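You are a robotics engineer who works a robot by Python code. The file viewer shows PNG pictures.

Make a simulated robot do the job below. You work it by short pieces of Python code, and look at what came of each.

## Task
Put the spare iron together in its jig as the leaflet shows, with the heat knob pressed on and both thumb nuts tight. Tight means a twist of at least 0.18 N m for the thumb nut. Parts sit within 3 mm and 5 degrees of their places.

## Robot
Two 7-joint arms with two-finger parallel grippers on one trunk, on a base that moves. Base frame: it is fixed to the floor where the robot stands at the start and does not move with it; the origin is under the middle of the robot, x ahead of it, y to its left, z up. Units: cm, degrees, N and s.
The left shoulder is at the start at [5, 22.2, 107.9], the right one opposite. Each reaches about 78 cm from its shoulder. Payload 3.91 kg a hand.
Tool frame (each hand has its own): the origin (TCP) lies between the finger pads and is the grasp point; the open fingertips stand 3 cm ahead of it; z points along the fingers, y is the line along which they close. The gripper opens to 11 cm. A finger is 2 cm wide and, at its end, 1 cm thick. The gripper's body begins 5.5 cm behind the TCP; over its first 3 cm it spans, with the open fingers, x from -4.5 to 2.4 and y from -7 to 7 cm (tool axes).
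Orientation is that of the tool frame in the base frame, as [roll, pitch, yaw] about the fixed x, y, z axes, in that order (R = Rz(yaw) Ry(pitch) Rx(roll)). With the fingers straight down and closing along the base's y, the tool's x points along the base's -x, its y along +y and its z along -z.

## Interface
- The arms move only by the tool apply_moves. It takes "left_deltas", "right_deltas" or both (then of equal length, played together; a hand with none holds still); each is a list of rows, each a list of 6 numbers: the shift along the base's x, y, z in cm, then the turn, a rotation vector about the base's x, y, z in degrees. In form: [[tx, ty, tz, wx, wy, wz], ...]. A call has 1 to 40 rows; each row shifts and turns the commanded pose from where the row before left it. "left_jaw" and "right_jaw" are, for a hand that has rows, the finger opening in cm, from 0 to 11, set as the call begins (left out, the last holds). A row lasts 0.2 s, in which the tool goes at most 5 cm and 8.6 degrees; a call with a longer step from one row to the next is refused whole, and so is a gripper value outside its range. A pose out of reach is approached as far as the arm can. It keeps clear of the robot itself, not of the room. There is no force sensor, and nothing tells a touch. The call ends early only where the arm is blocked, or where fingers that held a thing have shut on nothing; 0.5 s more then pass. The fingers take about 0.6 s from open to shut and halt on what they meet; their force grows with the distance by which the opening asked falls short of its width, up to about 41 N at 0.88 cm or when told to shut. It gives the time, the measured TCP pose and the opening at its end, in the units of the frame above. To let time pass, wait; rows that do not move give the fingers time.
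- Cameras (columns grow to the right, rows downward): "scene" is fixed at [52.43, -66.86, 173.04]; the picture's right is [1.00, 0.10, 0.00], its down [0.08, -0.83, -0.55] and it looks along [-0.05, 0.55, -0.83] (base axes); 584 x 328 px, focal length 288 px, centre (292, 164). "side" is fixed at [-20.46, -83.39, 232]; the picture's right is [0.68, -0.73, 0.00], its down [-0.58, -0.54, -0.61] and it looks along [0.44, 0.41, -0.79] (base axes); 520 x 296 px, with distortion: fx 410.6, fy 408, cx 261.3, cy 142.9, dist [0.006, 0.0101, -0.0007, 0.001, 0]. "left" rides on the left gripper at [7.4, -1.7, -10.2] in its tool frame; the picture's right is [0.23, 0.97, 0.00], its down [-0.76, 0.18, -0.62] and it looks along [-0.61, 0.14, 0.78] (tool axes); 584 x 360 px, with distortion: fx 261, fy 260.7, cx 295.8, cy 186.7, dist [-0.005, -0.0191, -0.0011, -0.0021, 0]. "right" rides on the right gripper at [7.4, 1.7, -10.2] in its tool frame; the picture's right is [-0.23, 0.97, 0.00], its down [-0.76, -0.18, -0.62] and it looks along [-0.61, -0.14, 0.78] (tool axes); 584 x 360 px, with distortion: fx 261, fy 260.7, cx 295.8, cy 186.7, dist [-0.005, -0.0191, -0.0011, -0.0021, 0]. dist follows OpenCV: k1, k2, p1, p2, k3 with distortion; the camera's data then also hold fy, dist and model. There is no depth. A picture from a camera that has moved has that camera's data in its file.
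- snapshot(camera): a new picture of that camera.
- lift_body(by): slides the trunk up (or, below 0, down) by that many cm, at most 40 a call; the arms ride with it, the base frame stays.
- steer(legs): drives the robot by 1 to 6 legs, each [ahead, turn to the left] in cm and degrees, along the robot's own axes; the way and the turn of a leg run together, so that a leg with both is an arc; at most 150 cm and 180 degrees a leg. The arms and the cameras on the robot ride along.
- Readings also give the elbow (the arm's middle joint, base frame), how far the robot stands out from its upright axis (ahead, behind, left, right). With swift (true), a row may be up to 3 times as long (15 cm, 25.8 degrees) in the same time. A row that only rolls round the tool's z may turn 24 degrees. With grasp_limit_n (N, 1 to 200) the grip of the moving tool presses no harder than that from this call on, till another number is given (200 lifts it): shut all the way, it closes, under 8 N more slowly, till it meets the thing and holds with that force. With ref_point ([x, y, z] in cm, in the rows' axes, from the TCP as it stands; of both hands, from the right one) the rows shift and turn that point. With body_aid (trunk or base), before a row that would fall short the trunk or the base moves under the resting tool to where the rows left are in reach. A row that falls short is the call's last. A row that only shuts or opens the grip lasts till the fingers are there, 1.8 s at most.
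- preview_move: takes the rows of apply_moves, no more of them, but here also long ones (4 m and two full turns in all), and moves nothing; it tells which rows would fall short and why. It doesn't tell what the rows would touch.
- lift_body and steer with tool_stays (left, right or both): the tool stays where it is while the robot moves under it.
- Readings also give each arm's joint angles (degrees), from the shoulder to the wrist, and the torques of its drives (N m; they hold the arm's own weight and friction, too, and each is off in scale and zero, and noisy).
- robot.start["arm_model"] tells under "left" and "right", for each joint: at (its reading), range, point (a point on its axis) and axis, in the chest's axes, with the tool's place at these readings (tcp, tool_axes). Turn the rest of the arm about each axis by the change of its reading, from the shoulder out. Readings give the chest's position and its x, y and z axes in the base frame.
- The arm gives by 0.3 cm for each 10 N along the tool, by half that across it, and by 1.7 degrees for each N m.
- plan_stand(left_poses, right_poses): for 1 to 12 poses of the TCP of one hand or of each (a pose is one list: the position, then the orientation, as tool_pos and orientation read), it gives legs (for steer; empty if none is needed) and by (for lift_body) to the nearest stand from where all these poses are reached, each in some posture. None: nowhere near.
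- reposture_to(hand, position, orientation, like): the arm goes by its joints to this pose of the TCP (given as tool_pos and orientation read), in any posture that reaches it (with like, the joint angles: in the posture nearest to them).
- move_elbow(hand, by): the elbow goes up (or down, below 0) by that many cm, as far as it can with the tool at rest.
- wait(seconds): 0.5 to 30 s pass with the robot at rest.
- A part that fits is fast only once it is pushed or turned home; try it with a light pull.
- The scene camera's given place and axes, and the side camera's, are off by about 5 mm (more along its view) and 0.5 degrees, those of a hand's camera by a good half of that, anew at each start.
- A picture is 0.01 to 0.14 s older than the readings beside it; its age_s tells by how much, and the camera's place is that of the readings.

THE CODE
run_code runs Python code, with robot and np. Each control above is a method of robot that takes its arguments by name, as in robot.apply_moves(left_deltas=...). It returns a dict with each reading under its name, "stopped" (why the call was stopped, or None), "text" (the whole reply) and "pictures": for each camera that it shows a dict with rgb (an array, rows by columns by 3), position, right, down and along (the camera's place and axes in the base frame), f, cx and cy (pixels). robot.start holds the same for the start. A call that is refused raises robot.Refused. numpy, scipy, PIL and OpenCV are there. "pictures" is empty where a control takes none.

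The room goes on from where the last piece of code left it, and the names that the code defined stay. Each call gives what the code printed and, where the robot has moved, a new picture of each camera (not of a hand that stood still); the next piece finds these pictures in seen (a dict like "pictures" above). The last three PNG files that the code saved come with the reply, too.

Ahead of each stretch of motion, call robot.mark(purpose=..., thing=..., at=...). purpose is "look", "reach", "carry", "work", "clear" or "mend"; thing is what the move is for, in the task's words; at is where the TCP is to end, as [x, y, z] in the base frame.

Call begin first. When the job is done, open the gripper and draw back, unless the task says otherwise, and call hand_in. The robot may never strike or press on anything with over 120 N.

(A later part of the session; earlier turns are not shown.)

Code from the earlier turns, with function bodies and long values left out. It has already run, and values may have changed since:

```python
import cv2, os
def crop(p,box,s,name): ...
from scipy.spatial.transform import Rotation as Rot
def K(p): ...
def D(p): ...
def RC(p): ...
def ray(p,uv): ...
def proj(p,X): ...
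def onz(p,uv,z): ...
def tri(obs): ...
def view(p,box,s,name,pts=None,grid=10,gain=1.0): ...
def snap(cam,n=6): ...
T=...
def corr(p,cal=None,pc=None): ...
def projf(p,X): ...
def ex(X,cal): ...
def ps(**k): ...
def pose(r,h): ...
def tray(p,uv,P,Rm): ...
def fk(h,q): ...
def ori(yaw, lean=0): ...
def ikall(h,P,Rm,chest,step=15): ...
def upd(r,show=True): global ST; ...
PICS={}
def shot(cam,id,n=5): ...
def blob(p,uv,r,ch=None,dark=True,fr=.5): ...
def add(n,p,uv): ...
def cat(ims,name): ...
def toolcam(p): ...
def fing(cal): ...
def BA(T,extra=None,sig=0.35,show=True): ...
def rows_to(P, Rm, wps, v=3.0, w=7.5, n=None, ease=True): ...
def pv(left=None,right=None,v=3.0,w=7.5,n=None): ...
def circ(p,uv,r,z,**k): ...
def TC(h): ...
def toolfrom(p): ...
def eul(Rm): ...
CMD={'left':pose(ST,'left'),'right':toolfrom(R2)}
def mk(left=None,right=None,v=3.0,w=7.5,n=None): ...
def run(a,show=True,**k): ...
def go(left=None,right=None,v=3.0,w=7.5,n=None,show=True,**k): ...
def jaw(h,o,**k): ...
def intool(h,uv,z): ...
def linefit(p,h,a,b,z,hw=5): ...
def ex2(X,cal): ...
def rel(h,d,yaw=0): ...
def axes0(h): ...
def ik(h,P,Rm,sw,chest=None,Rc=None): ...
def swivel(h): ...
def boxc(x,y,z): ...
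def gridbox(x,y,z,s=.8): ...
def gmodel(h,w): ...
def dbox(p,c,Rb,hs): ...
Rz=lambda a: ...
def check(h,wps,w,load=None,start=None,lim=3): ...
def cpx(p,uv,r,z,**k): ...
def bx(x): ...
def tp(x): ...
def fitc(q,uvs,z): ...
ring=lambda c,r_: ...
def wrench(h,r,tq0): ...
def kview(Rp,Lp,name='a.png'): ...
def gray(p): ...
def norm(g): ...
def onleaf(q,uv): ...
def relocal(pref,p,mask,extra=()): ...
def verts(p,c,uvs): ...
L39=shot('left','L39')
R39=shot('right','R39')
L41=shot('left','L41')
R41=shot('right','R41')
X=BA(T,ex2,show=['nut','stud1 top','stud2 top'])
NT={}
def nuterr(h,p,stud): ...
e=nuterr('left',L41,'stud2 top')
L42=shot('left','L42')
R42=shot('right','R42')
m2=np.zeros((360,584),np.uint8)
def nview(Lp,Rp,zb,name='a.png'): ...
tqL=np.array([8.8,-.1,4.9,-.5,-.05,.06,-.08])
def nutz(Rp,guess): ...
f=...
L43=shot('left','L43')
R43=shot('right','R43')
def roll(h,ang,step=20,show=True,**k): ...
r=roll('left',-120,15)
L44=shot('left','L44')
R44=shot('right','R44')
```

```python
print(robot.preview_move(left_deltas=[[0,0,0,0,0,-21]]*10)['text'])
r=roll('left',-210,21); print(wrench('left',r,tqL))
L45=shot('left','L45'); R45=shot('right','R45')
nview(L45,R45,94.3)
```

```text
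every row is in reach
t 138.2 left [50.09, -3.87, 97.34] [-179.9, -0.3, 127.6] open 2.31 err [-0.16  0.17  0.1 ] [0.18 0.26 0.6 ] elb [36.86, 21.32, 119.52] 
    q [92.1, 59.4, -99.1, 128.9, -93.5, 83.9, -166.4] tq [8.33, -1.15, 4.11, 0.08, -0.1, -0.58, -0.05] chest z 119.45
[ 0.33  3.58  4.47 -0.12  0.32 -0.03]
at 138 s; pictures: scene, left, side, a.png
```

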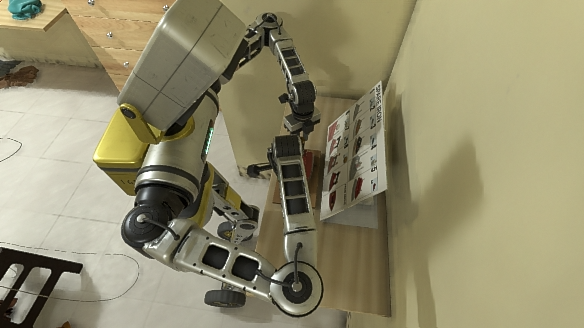

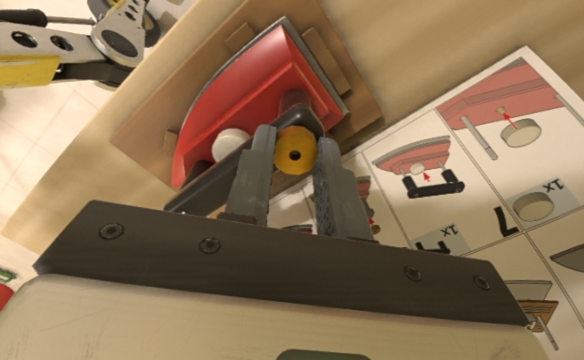

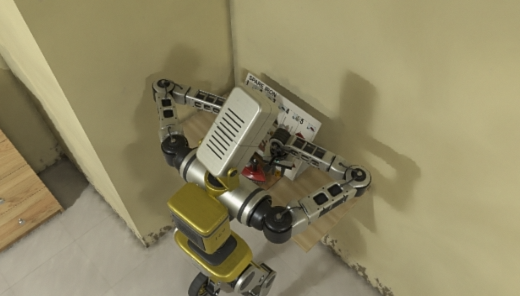

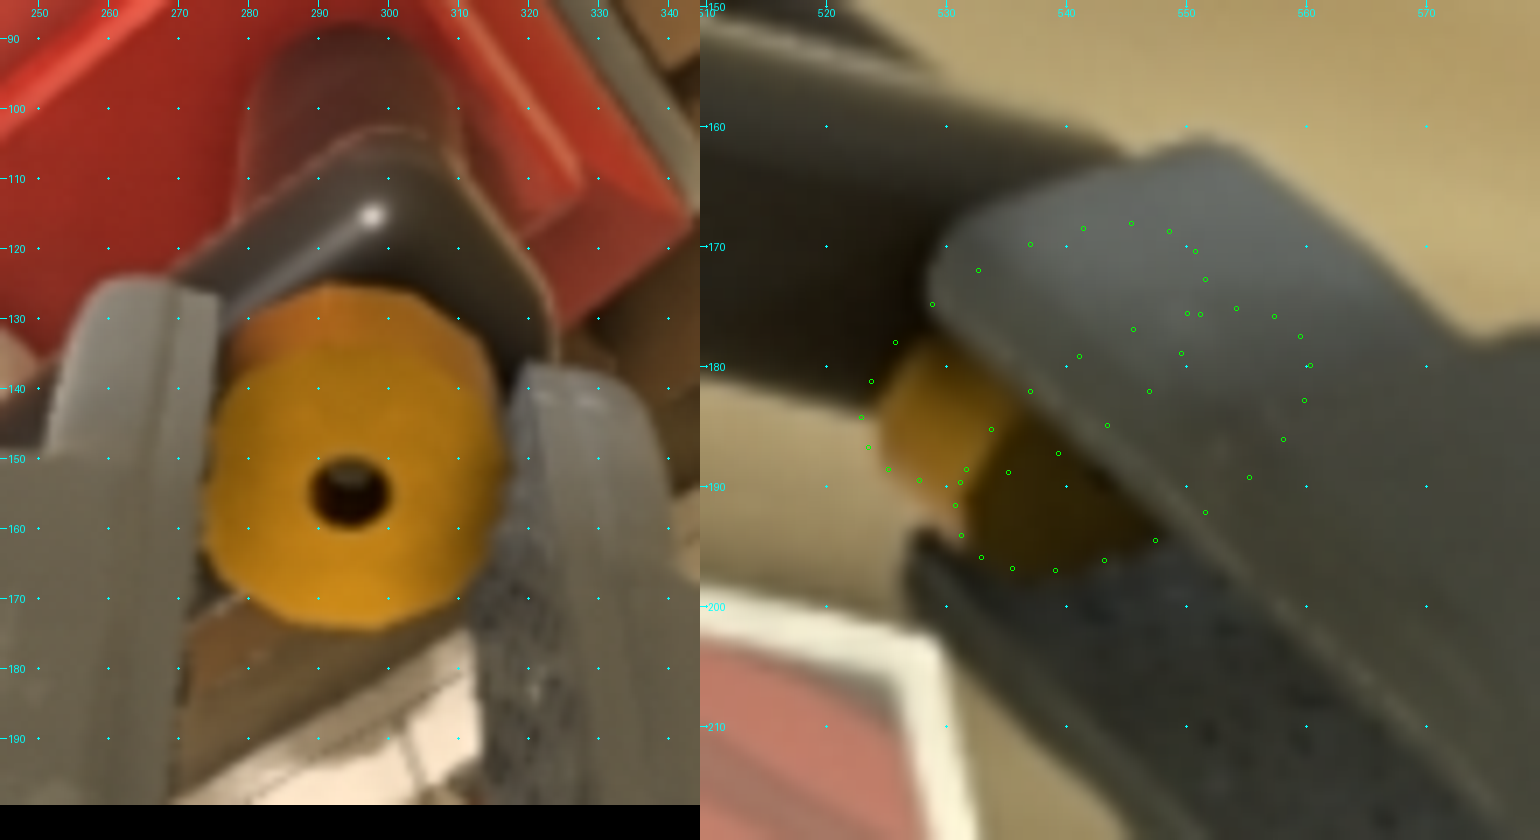

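```python
def back(h,d=(0,0,0),ang=330):
    n=int(np.ceil(ang/23.9)); return run({h+'_deltas':[[float(d[0]),float(d[1]),float(d[2]),0,0,0],[0]*6]+[[0,0,0,0,0,ang/n]]*n},**{h+'_jaw':4.0})
r=back('left',(0,.04,.05))
tqL=np.array(r['left_joint torques'])*.5+tqL*.5
L46=shot('left','L46'); R46=shot('right','R46'); print(nutz(R46,(545.5,186.5)))
b=blob(L46,(294.3,155),10,ch=[1,0,-.7]); print(b,intool('left',b,2.09))
nview(L46,R46,94.3)
```

```text
t 142.2 left [50.15, -4.04, 97.21] [179.9, 0.0, 97.2] open 4.03 err [-0.1  -0.04 -0.08] [ 0.01 -0.1   0.2 ] elb [36.49, 21.39, 118.64] 
    q [89.5, 59.7, -96.0, 129.1, -94.3, 85.1, 163.1] tq [8.23, -0.25, 5.04, -0.16, -0.05, 0.1, 0.02] chest z 119.18
(np.float64(95.51), np.float64(0.3), (np.float64(546.22), np.float64(187.43)))
(np.float64(293.95), np.float64(155.7)) [-0.02932878 -0.02047278  2.09      ]
at 142 s; pictures: scene, left, side, a.png
```

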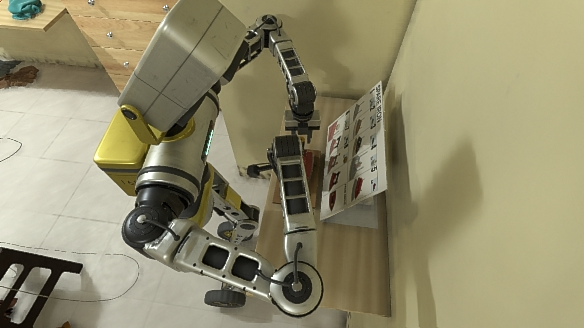

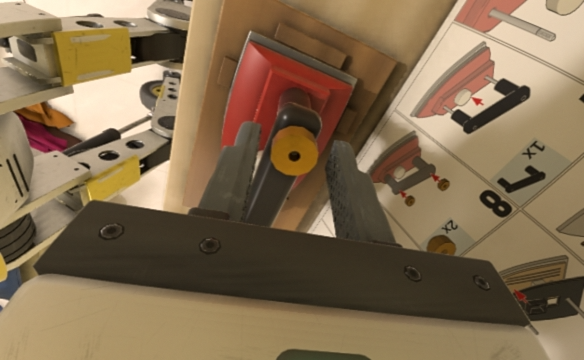

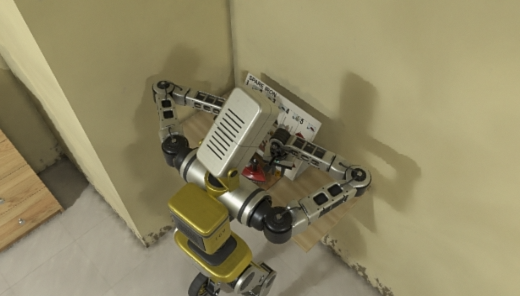

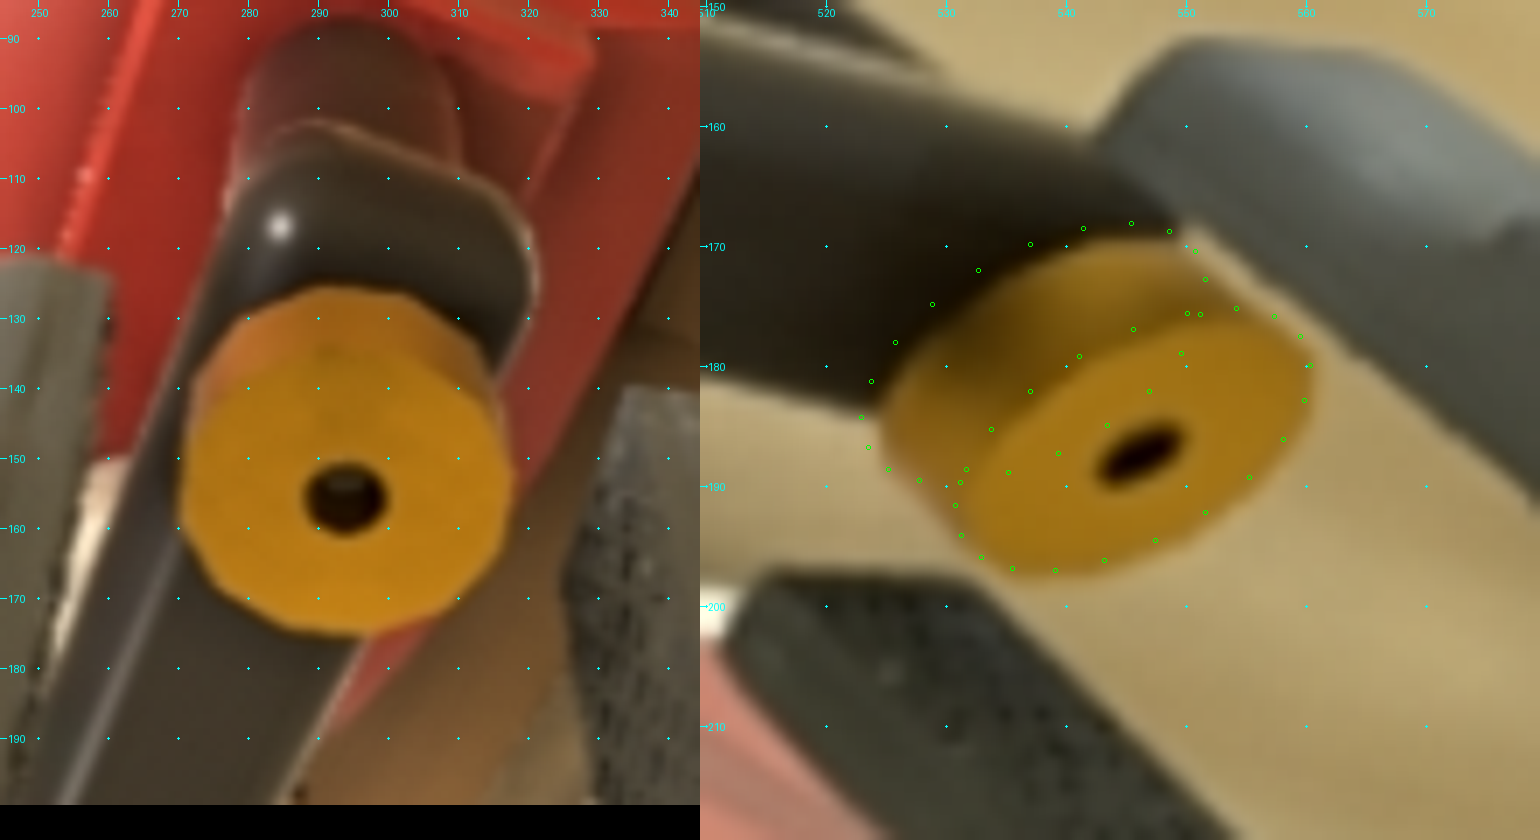

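```python
def shift(pa,pb,pts):
    g0,g1=gray(pa),gray(pb); c=np.array(pts,np.float32).reshape(-1,1,2)
    n,st,_=cv2.calcOpticalFlowPyrLK(norm(g0),norm(g1),c,None,winSize=(13,13),maxLevel=0); return np.median((n-c)[:,0],0)
SP=[(446,159),(521,128),(526,103),(529,204),(548,81),(495,74)]
def nutz(Rp,guess):
    s=shift(R41,Rp,SP); b=np.array(blob(Rp,guess,6.5,ch=[1,0,-1]))-s; zs=np.arange(93.5,97.5,.01); pp=projf(corr(R41),np.c_[np.tile(X['stud2 top'][:2],(len(zs),1)),zs]); d=np.linalg.norm(pp-b,axis=1); return round(zs[d.argmin()],2),round(d.min(),1),b.round(1),s.round(2)
print(nutz(R43,(546.7,187.8)),nutz(R46,(546.2,187.4)))
r=jaw('left',0,grasp_limit_n=12)
r=roll('left',-330,22); print(wrench('left',r,tqL))
L47=shot('left','L47')
r=back('left',(0,0,-.1))
L48=shot('left','L48'); R48=shot('right','R48'); print(nutz(R48,(545.5,186.8)))
a=[view(p,(262,115,327,180),8,'a.png',gain=1.5,grid=5) for p in (L46,L47,L48)]; cat(a,'a.png')
```

```text
(np.float64(95.6), np.float64(0.1), array([547.1, 187.8]), array([-0.43,  0.06], dtype=float32)) (np.float64(95.51), np.float64(0.2), array([546.5, 187.2]), array([-0.28,  0.27], dtype=float32))
t 143.5 left [50.12, -4.05, 97.2] [-180.0, 0.0, 97.3] open 2.52 err [-0.13 -0.05 -0.09] [-0.   0.   0.3] elb [36.49, 21.39, 118.64] 
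    q [89.4, 59.7, -95.9, 129.2, -94.2, 85.1, 163.3] tq [9.18, 0.32, 4.88, -0.17, -0.15, 0.12, -0.03] chest z 119.18
t 147.4 left [50.09, -4.08, 97.24] [-179.8, -0.3, 126.9] open 2.51 err [-0.16 -0.08 -0.05] [ 0.12  0.34 -0.1 ] elb [36.87, 21.2, 119.24] 
    q [93.0, 59.3, -99.5, 129.0, -93.0, 83.9, -166.9] tq [10.99, 0.36, 6.37, 0.02, 0.09, 0.36, 0.03] chest z 118.96
[ 1.74 -1.69 -7.85  0.09  0.11 -0.06]
t 151.1 left [50.05, -4.0, 97.26] [179.9, -0.1, 97.2] open 4.0 err [-0.2  -0.    0.07] [ 0.11 -0.09  0.2 ] elb [36.71, 21.49, 118.21] 
    q [88.1, 59.8, -94.6, 129.3, -94.8, 85.9, 163.2] tq [8.61, 0.13, 4.72, -0.06, -0.02, 0.12, -0.02] chest z 119.25
(np.float64(95.41), np.float64(0.1), array([545.7, 186.4]), array([-0.35,  0.2 ], dtype=float32))
at 151 s; pictures: scene, side, a.png
```

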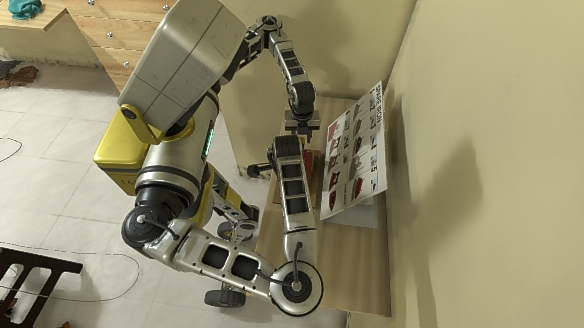

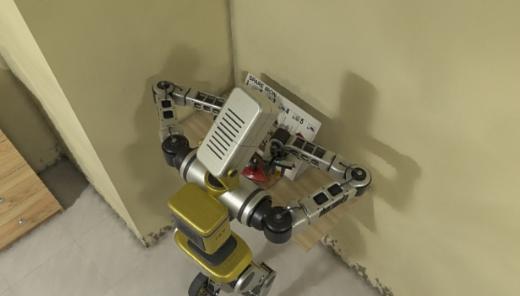

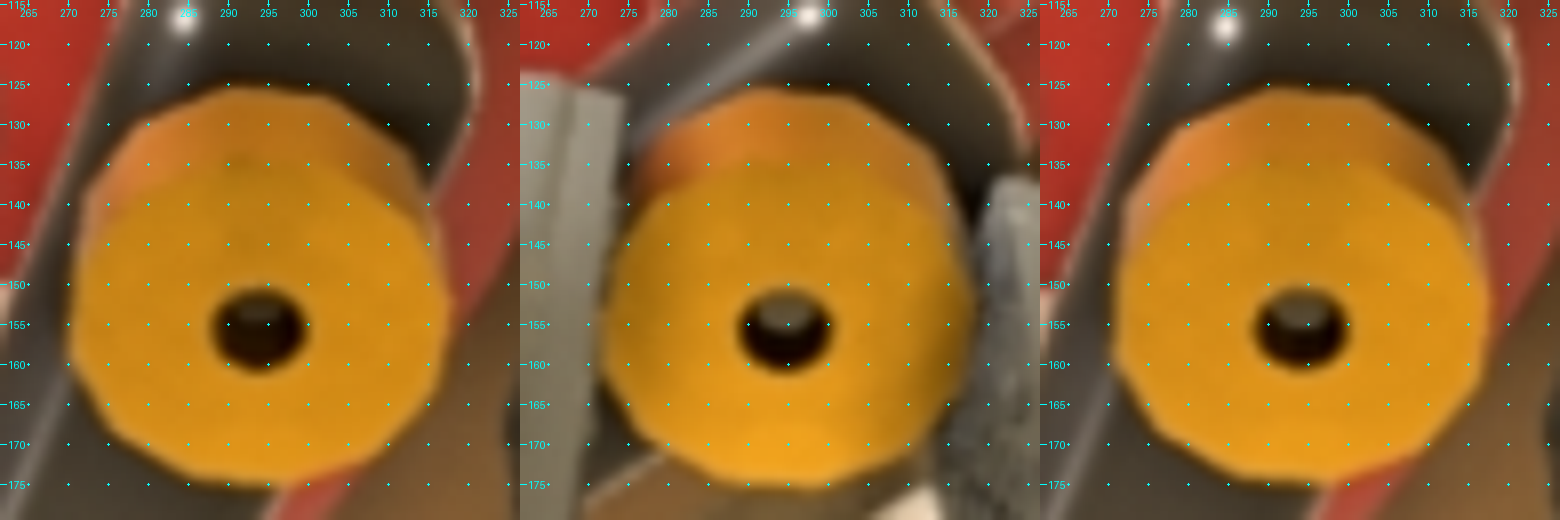

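```python
def stroke(h,ang=330,dz=-.095):
    n=int(np.ceil((ang-8)/23.9)); return run({h+'_deltas':[[0,0,dz,0,0,-8]]+[[0,0,0,0,0,-(ang-8)/n]]*n},False)
def rep(h,r,tq):
    P,Rm=CMD[h]; p,R_=pose(r,h); f=wrench(h,r,tq)
    print('t',r['clock'],'z',p[2],'J7',r[h+'_joint angles'][6],'tq7',r[h+'_joint torques'][6],'yawerr',np.degrees(Rot.from_matrix(R_@Rm.T).as_rotvec())[2].round(2),'open',r[h+'_opening'],'F',f[:3],r['stopped']); return f
ims=[]
for i in range(4):
    jaw('left',0,show=False); r=stroke('left'); f=rep('left',r,tqL)
    Lp=shot('left','Ls',3); ims.append(view(Lp,(262,115,327,180),6,'a.png',gain=1.5,grid=5))
    if r['left_joint torques'][6]<-.2 or r['stopped']: print('resistance'); break
    r=run({'left_deltas':[[0]*6]+[[0,0,0,0,0,330/14]]*14},False,left_jaw=3.8)
    Rp=shot('right','Rs',4); print(nutz(Rp,(544.8-.8*i,186-.7*i)))
cat(ims,'a.png'); L49=shot('left','L49'); nview(L49,Rp,93.55,'b.png')
```

```text
t 156.4 z 97.12 J7 -166.8 tq7 0.03 yawerr 0.0 open 2.52 F [-0.12  0.43  2.53] None
(np.float64(95.31), np.float64(0.1), array([544.9, 185.8]), array([-0.67,  0.27], dtype=float32))
t 165.1 z 97.06 J7 -166.7 tq7 -0.12 yawerr 0.1 open 2.36 F [ 2.47 -1.19 -0.18] None
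(np.float64(95.21), np.float64(0.2), array([544. , 185.4]), array([-0.58,  0.23], dtype=float32))
t 173.4 z 96.81 J7 -166.6 tq7 -0.17 yawerr 0.2 open 2.51 F [1.98 5.2  1.4 ] None
(np.float64(95.19), np.float64(0.7), array([543.4, 185.6]), array([-0.59,  0.84], dtype=float32))
t 182.1 z 96.83 J7 -167.0 tq7 -0.18 yawerr -0.2 open 2.53 F [ 1.08  2.87 -1.12] None
(np.float64(95.16), np.float64(0.9), array([543.1, 185.5]), array([-0.11,  0.77], dtype=float32))
at 186 s; pictures: scene, left, side, a.png, b.png
```

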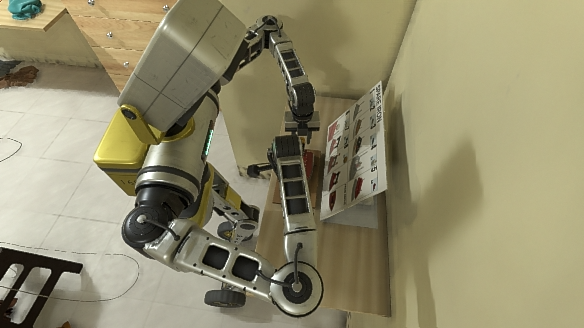

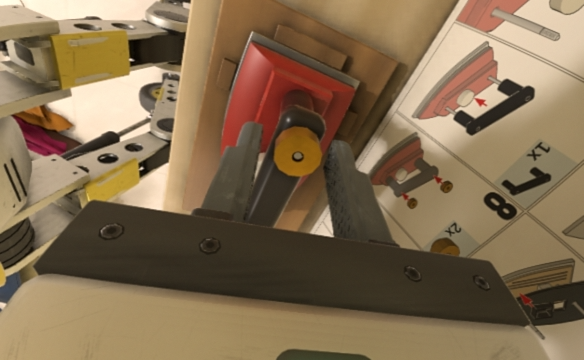

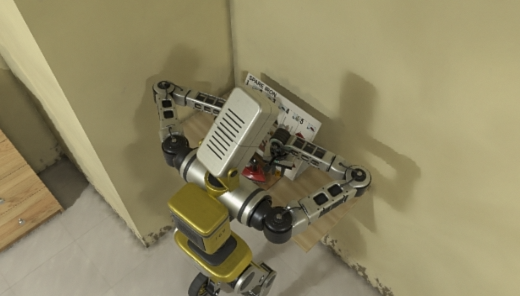

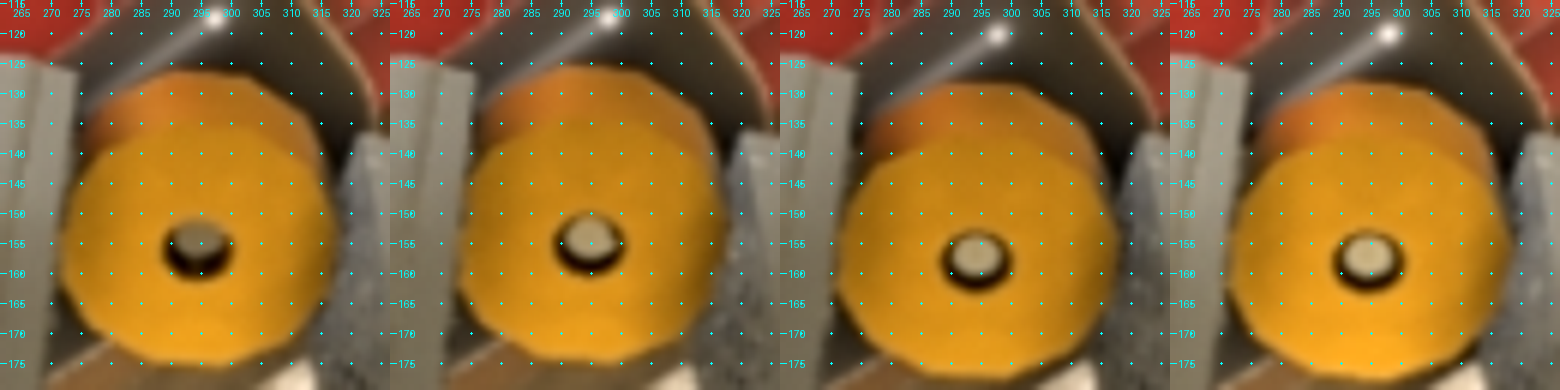

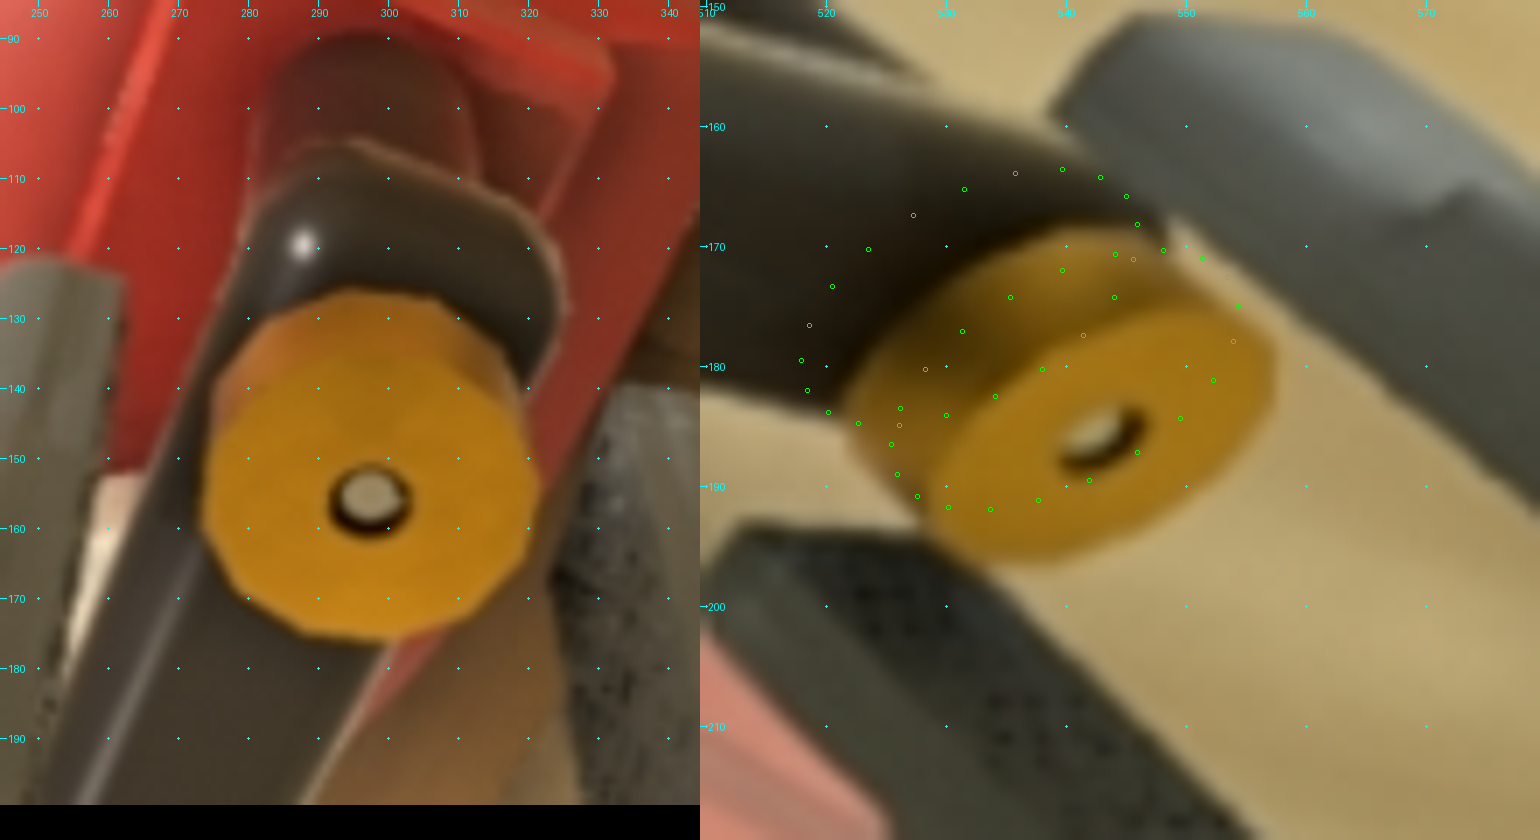

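```python
L50=shot('left','L50'); R50=shot('right','R50')
nview(L50,R50,93.95)
from PIL import Image
Image.fromarray(np.clip(R50['rgb'],0,255).astype('uint8')).resize((1168,720),Image.LANCZOS).save('b.png')
Image.fromarray(np.clip(L50['rgb'],0,255).astype('uint8')).resize((1168,720),Image.LANCZOS).save('c.png')
print(NT)
```

```text
{'left': array([-0.00850394, -0.00503136,  2.08868147]), 'right': array([-0.04466436, -0.00768811,  2.27497738])}
at 186 s; pictures: a.png, b.png, c.png
```

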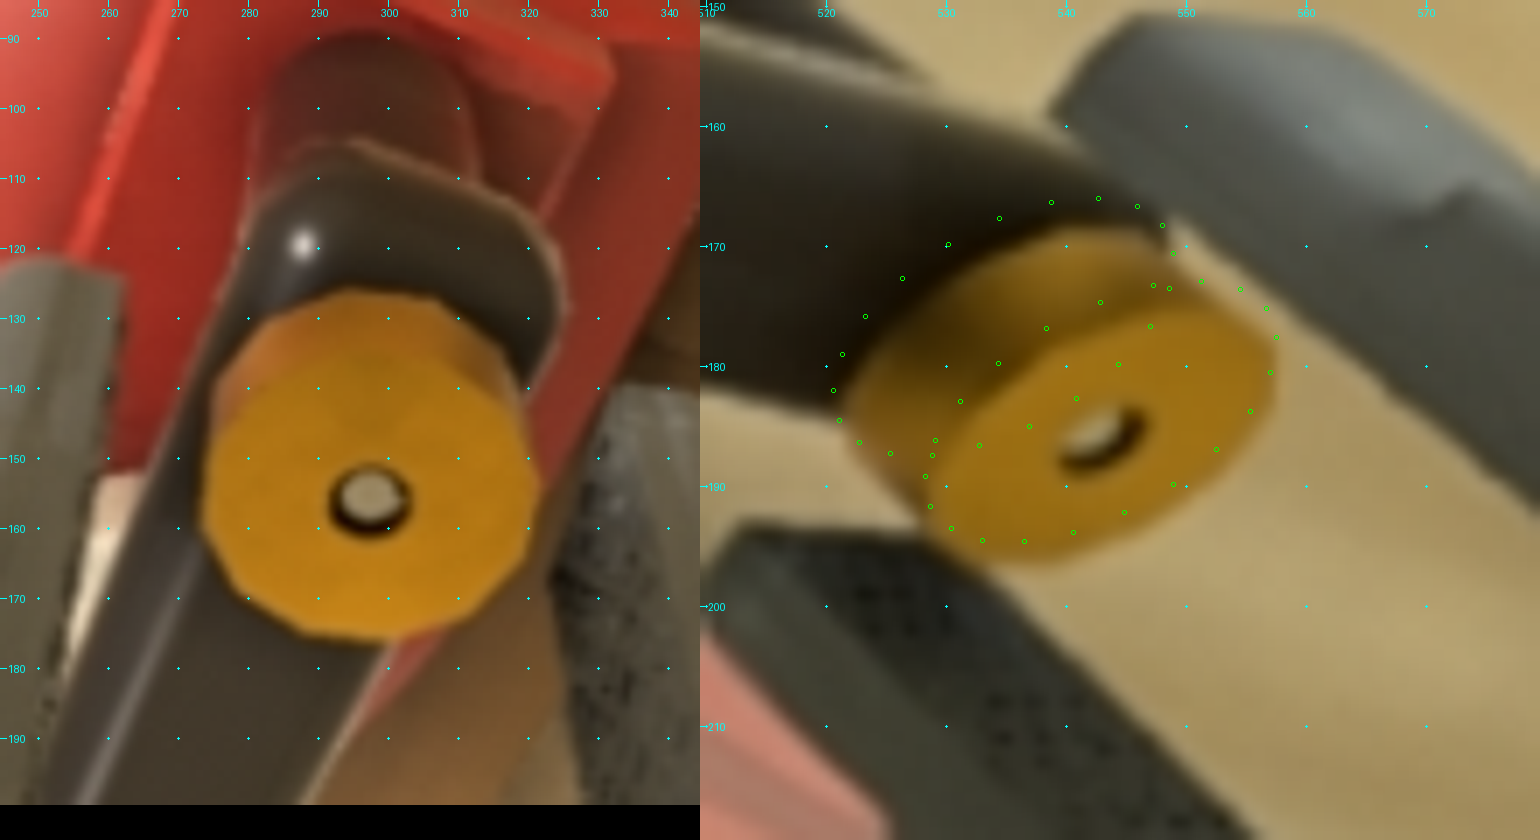

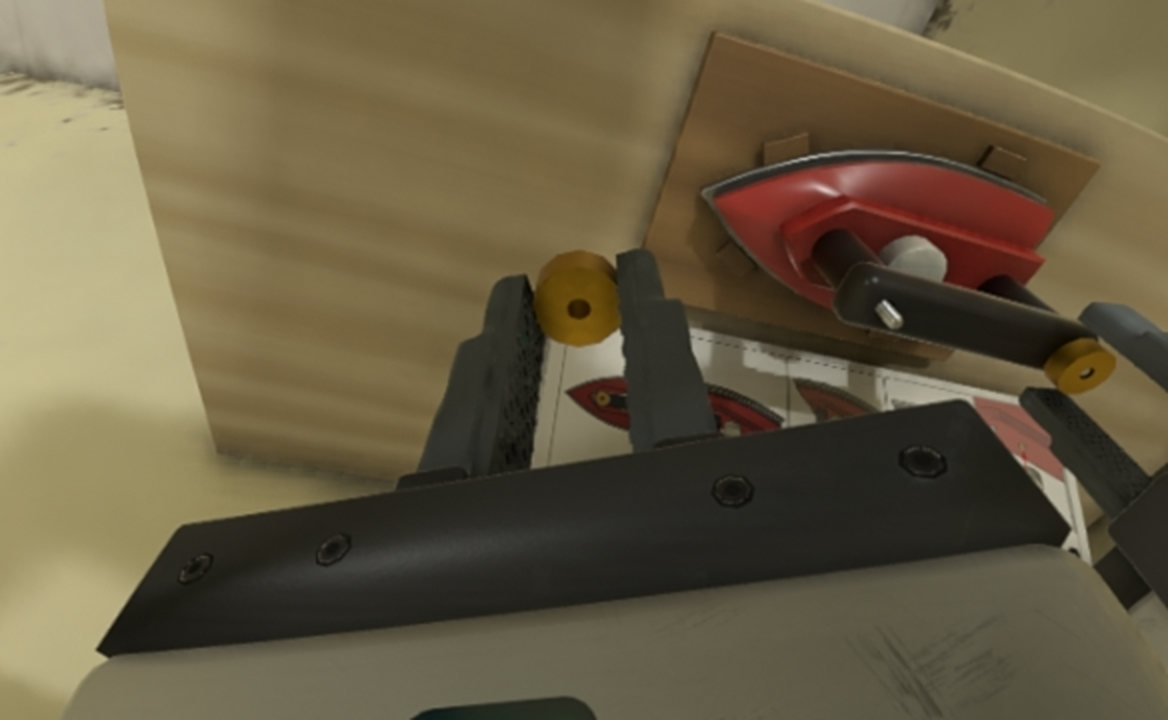

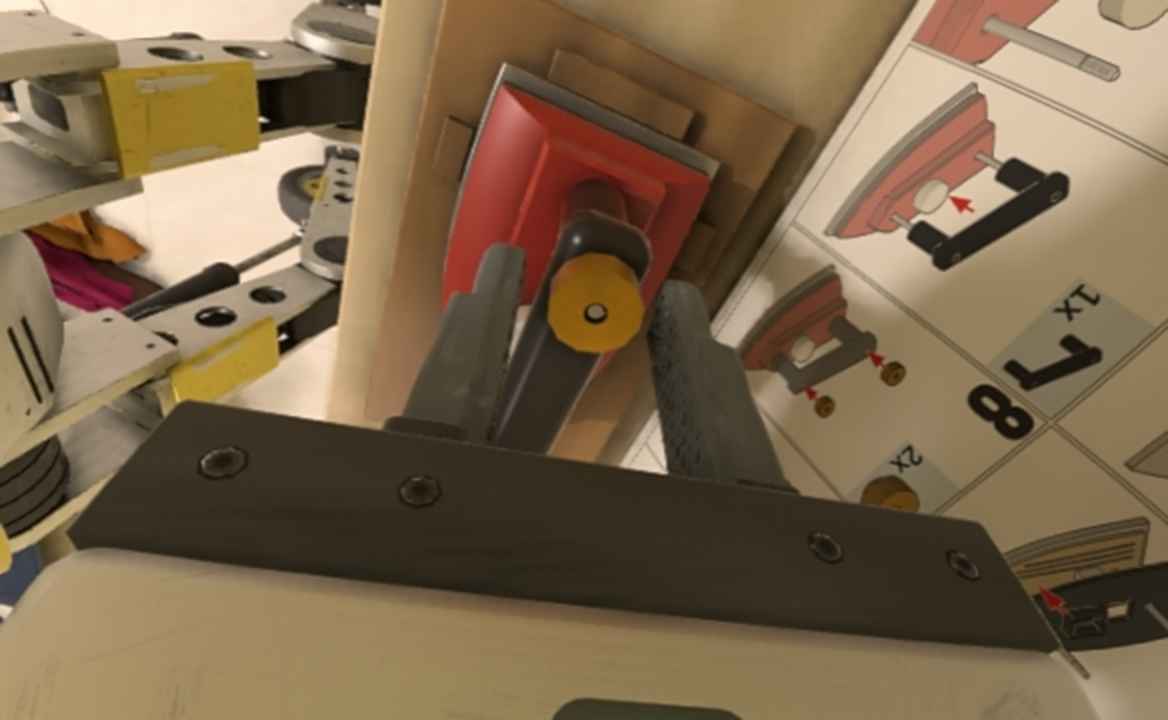

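```python
robot.mark(purpose='work',thing='thumb nut',at=[50.3,-4.0,96.7])
r=run({'left_deltas':[[.13,0.02,0,0,0,0],[0]*6,[0]*6,[0]*6]},False,left_jaw=0,grasp_limit_n=12); rep('left',r,tqL)
r=stroke('left',330,-.08); rep('left',r,tqL)
L51=shot('left','L51'); R51=shot('right','R51'); nview(L51,R51,93.85)
```

```text
t 186.6 z 96.73 J7 163.5 tq7 -0.06 yawerr 0.2 open 2.52 F [ 0.14 -1.28 -0.69] None
t 190.2 z 96.67 J7 -166.9 tq7 -0.18 yawerr -0.0 open 2.51 F [ 3.18 -1.17 -2.93] None
at 190 s; pictures: scene, left, side, a.png
```

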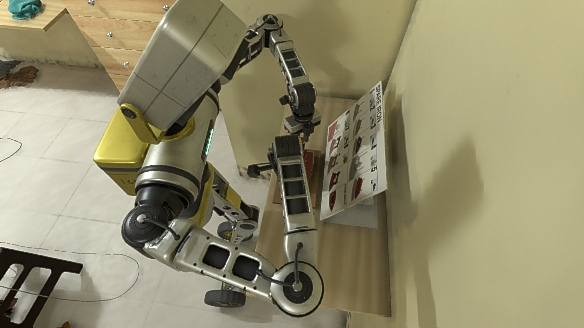

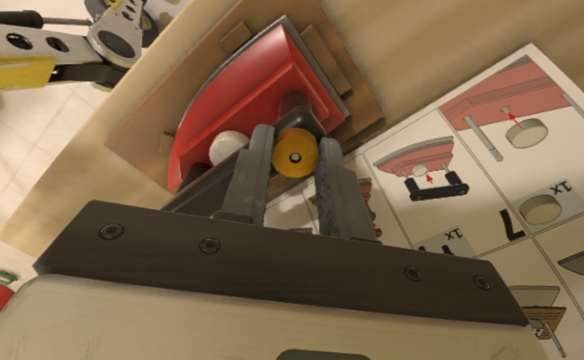

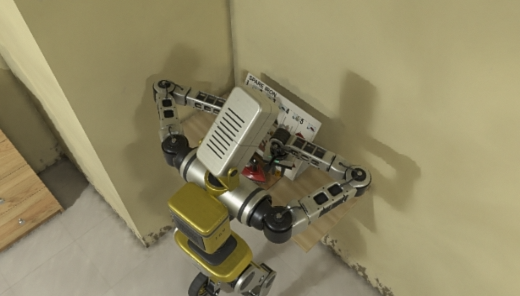

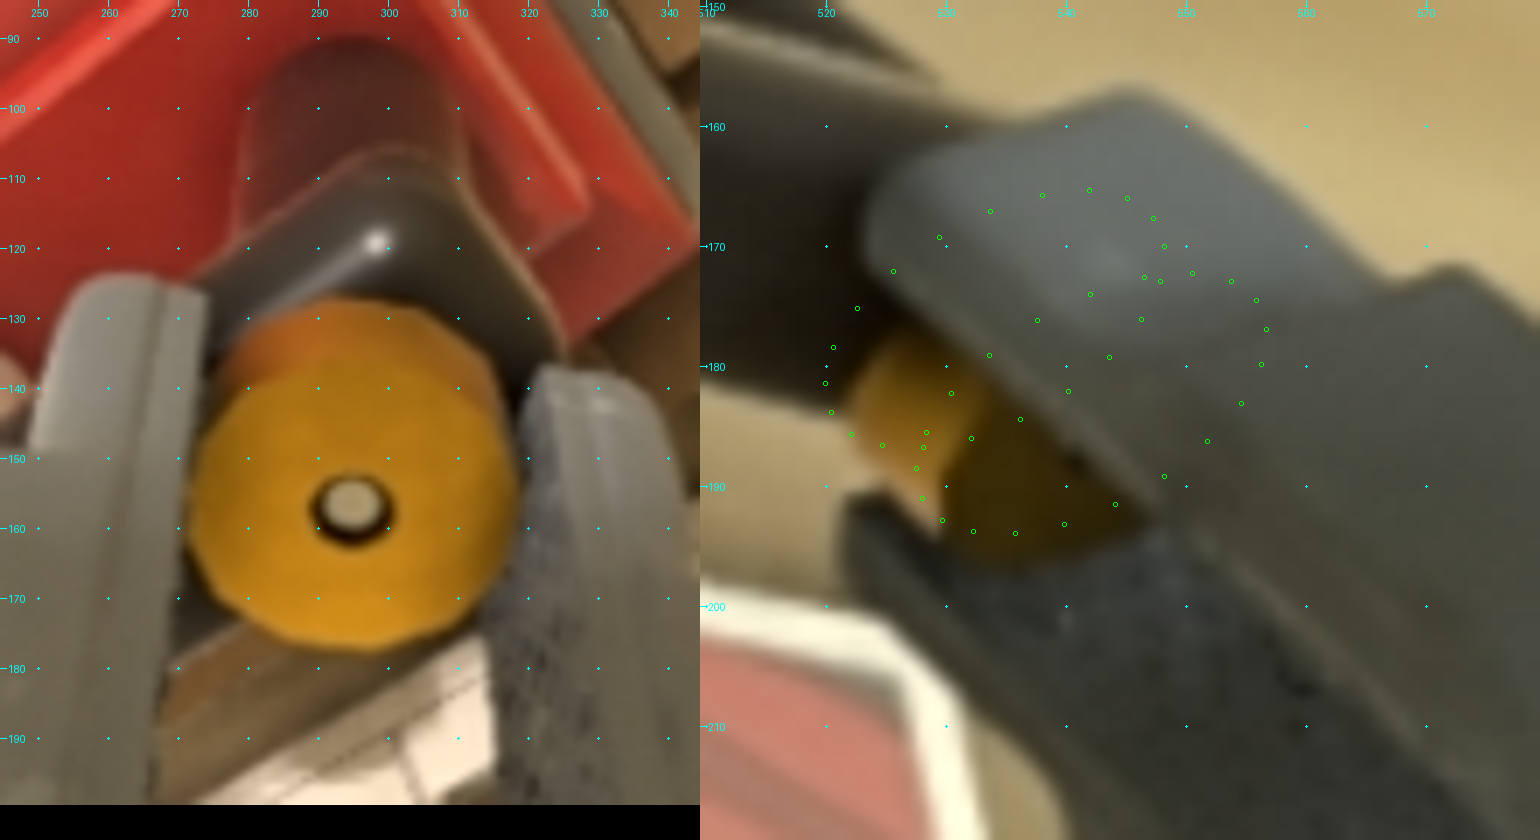

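```python
ids=[k for k in PICS if k[0]=='L' and k[1:].isdigit() and int(k[1:])>=42]; print(ids, [k for k in PICS if k[0]=='R' and k[1:].isdigit() and int(k[1:])>=41])
ims=[]
for k in ids:
    a=np.clip(PICS[k]['rgb'][122:182,265:325].astype(float)*1.3,0,255).astype('uint8'); ims.append(np.array(Image.fromarray(a).resize((360,360),Image.BICUBIC))); print(k,PICS[k]['tool'][0].round(2))
while len(ims)%4: ims.append(ims[0]*0)
Image.fromarray(np.vstack([np.hstack(ims[i:i+4]) for i in range(0,len(ims),4)])).save('a.png')
ids=[k for k in PICS if k[0]=='R' and k[1:].isdigit() and int(k[1:])>=41]
ims=[]
for k in ids:
    a=np.clip(PICS[k]['rgb'][150:210,505:565].astype(float)*1.6,0,255).astype('uint8'); ims.append(np.array(Image.fromarray(a).resize((360,360),Image.BICUBIC)))
while len(ims)%4: ims.append(ims[0]*0)
Image.fromarray(np.vstack([np.hstack(ims[i:i+4]) for i in range(0,len(ims),4)])).save('b.png')
```

```text
['L42', 'L43', 'L44', 'L45', 'L46', 'L47', 'L48', 'L49', 'L50', 'L51'] ['R41', 'R42', 'R43', 'R44', 'R45', 'R46', 'R48', 'R50', 'R51']
L42 [50.04 -3.85 98.46]
L43 [50.08 -3.88 97.55]
L44 [50.05 -3.87 97.51]
L45 [50.09 -3.87 97.34]
L46 [50.15 -4.04 97.21]
L47 [50.09 -4.08 97.24]
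L48 [50.05 -4.   97.26]
L49 [50.18 -4.04 96.77]
L50 [50.18 -4.04 96.77]
L51 [50.34 -4.   96.67]
at 190 s; pictures: a.png, b.png
```

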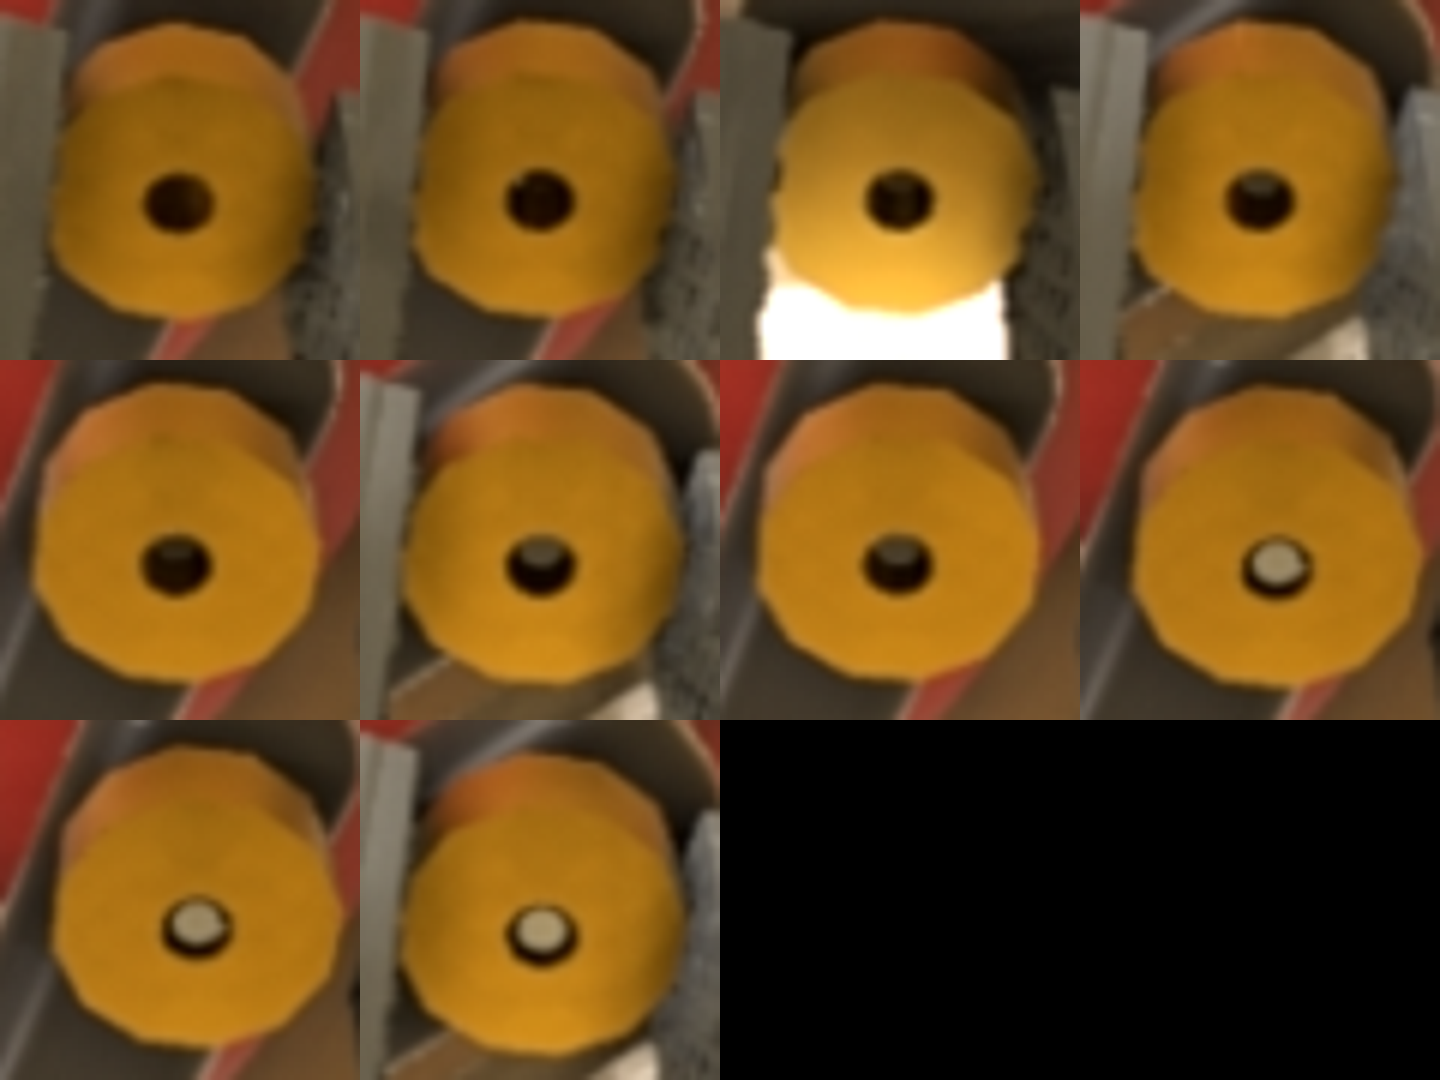

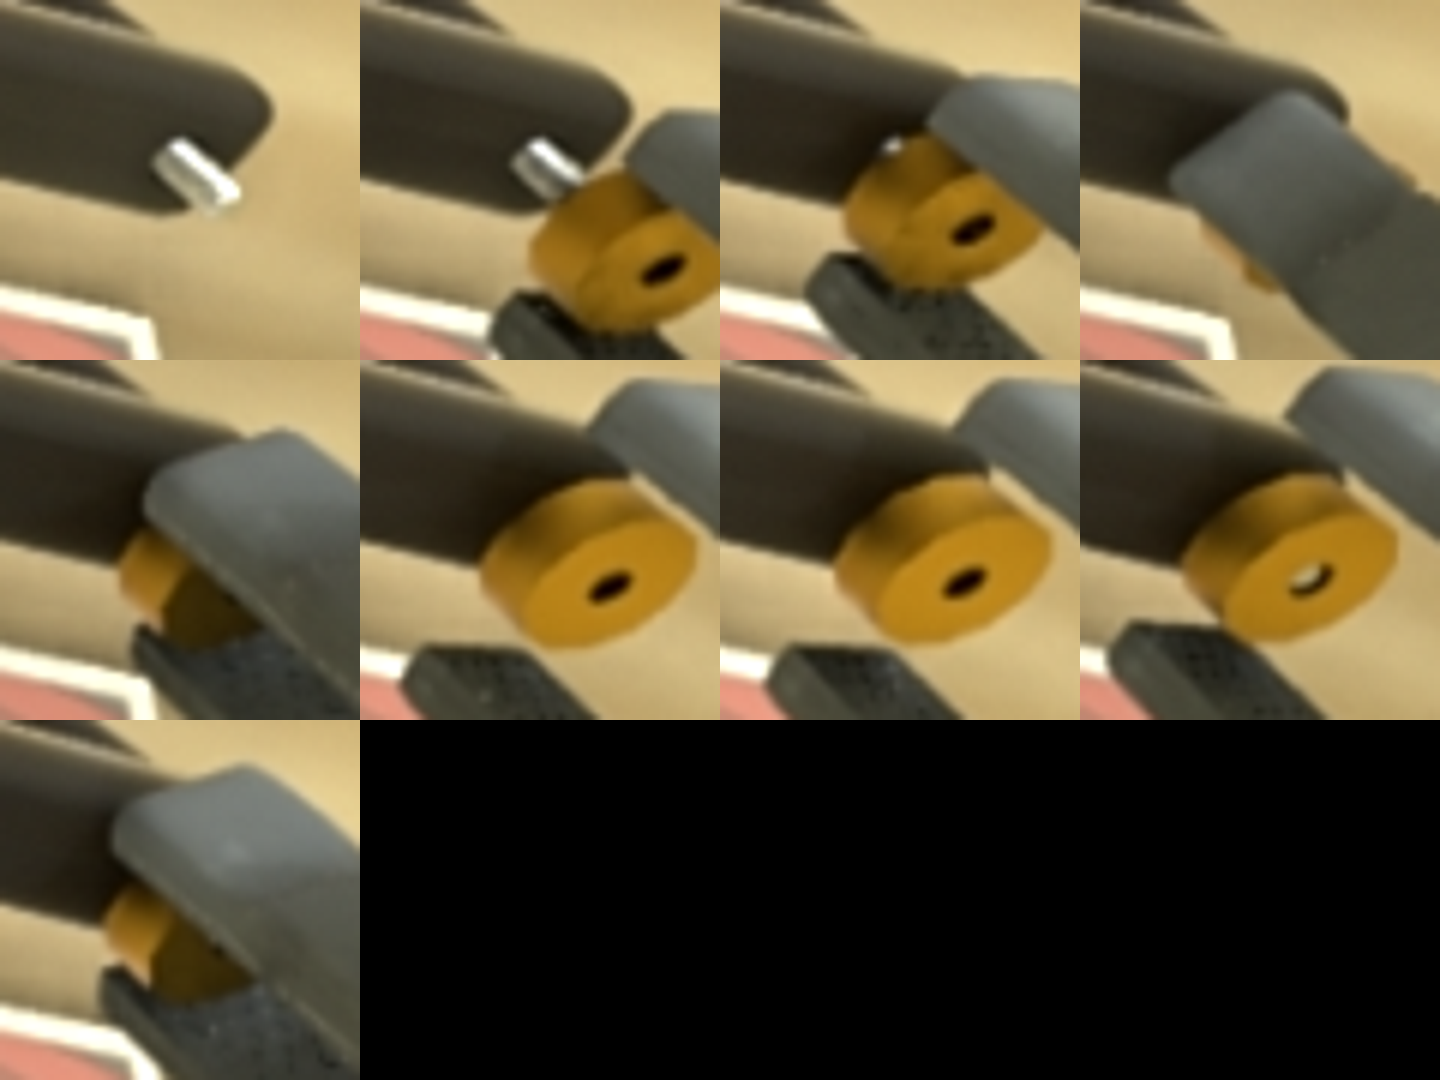

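```python
import cv2
print(SP)
def lsh(pa,pb,c,r=9,s=5):
    A=cv2.resize(pa['rgb'][c[1]-r:c[1]+r+1,c[0]-r:c[0]+r+1].astype('float32'),None,fx=8,fy=8,interpolation=cv2.INTER_CUBIC)
    B=cv2.resize(pb['rgb'][c[1]-r-s:c[1]+r+s+1,c[0]-r-s:c[0]+r+s+1].astype('float32'),None,fx=8,fy=8,interpolation=cv2.INTER_CUBIC)
    m=cv2.matchTemplate(B,A,cv2.TM_CCOEFF_NORMED); _,v,_,l=cv2.minMaxLoc(m); return (np.array(l)/8-s).round(2).tolist(),round(v,2)
F={'jigcornerA':(358,18),'jigcornerB':(546,81),'blockA':(392,73),'blockB':(503,79),'tablecorner':(110,226),'nose':(355,96),'stud1':(444,157),'handlefront':(425,140),'knob':(458,124),'heel':(524,106),'leaf':(292,194),'leaf2':(441,191)}
for n,c in F.items(): print(n,[lsh(R41,PICS[k],c) for k in('R43','R46','R48','R50','R51')])
ims=[np.array(Image.fromarray(np.clip(PICS[k]['rgb'][50:210,335:575].astype(float)*1.3,0,255).astype('uint8')).resize((1200,800),Image.BICUBIC)) for k in('R48','R50')]
Image.fromarray(ims[0]).save('a.png'); Image.fromarray(ims[1]).save('b.png')
```

```text
[(446, 159), (521, 128), (526, 103), (529, 204), (548, 81), (495, 74)]
jigcornerA [([-0.38, 0.0], 0.99), ([-0.12, 0.12], 0.99), ([-0.12, 0.12], 0.99), ([-0.12, -0.12], 1.0), ([-0.12, -0.5], 0.99)]
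jigcornerB [([-0.38, 0.0], 1.0), ([-0.12, 0.12], 1.0), ([-0.25, 0.12], 1.0), ([-0.12, 0.0], 1.0), ([0.25, -0.25], 1.0)]
blockA [([-0.12, 0.0], 0.99), ([0.5, 0.0], 0.99), ([-0.5, 0.0], 0.98), ([-1.12, -0.12], 0.97), ([1.38, -1.0], 0.97)]
blockB [([-0.5, 0.0], 0.96), ([-0.25, 0.25], 0.97), ([-0.25, 0.12], 0.96), ([-0.62, 0.5], 0.82), ([-0.38, 0.25], 0.83)]
tablecorner [([-0.38, 0.0], 1.0), ([-0.25, 0.5], 1.0), ([-0.38, 0.38], 1.0), ([-0.38, 0.12], 1.0), ([-0.5, 0.25], 1.0)]
nose [([-0.25, 0.0], 0.98), ([-0.25, 0.12], 0.99), ([-0.5, 0.0], 0.99), ([0.62, -1.12], 0.98), ([0.88, -1.38], 0.98)]
stud1 [([-0.5, -0.12], 0.99), ([-0.12, 0.25], 0.99), ([-0.62, 0.0], 0.99), ([0.5, -0.25], 0.99), ([0.88, -0.62], 0.99)]
handlefront [([-0.5, 0.12], 0.97), ([-0.25, 0.38], 0.95), ([-0.62, 0.12], 0.98), ([0.62, -0.25], 0.97), ([1.0, -0.75], 0.96)]
knob [([-0.5, 0.0], 1.0), ([-0.5, 0.12], 1.0), ([-0.62, 0.12], 1.0), ([-0.25, 0.38], 0.99), ([0.25, 0.25], 1.0)]
heel [([-0.5, 0.12], 1.0), ([-0.38, 0.38], 0.99), ([-0.25, 0.25], 0.99), ([-1.0, 1.38], 0.99), ([-0.75, 1.12], 0.99)]
leaf [([-0.25, 0.0], 1.0), ([-0.12, 0.25], 1.0), ([-0.12, 0.25], 1.0), ([-0.12, 0.12], 1.0), ([-0.25, 0.0], 1.0)]
leaf2 [([-0.12, 0.12], 0.99), ([-0.12, 0.12], 0.99), ([-0.12, 0.12], 0.99), ([0.0, 0.12], 1.0), ([0.0, 0.0], 1.0)]
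at 190 s; pictures: a.png, b.png
```

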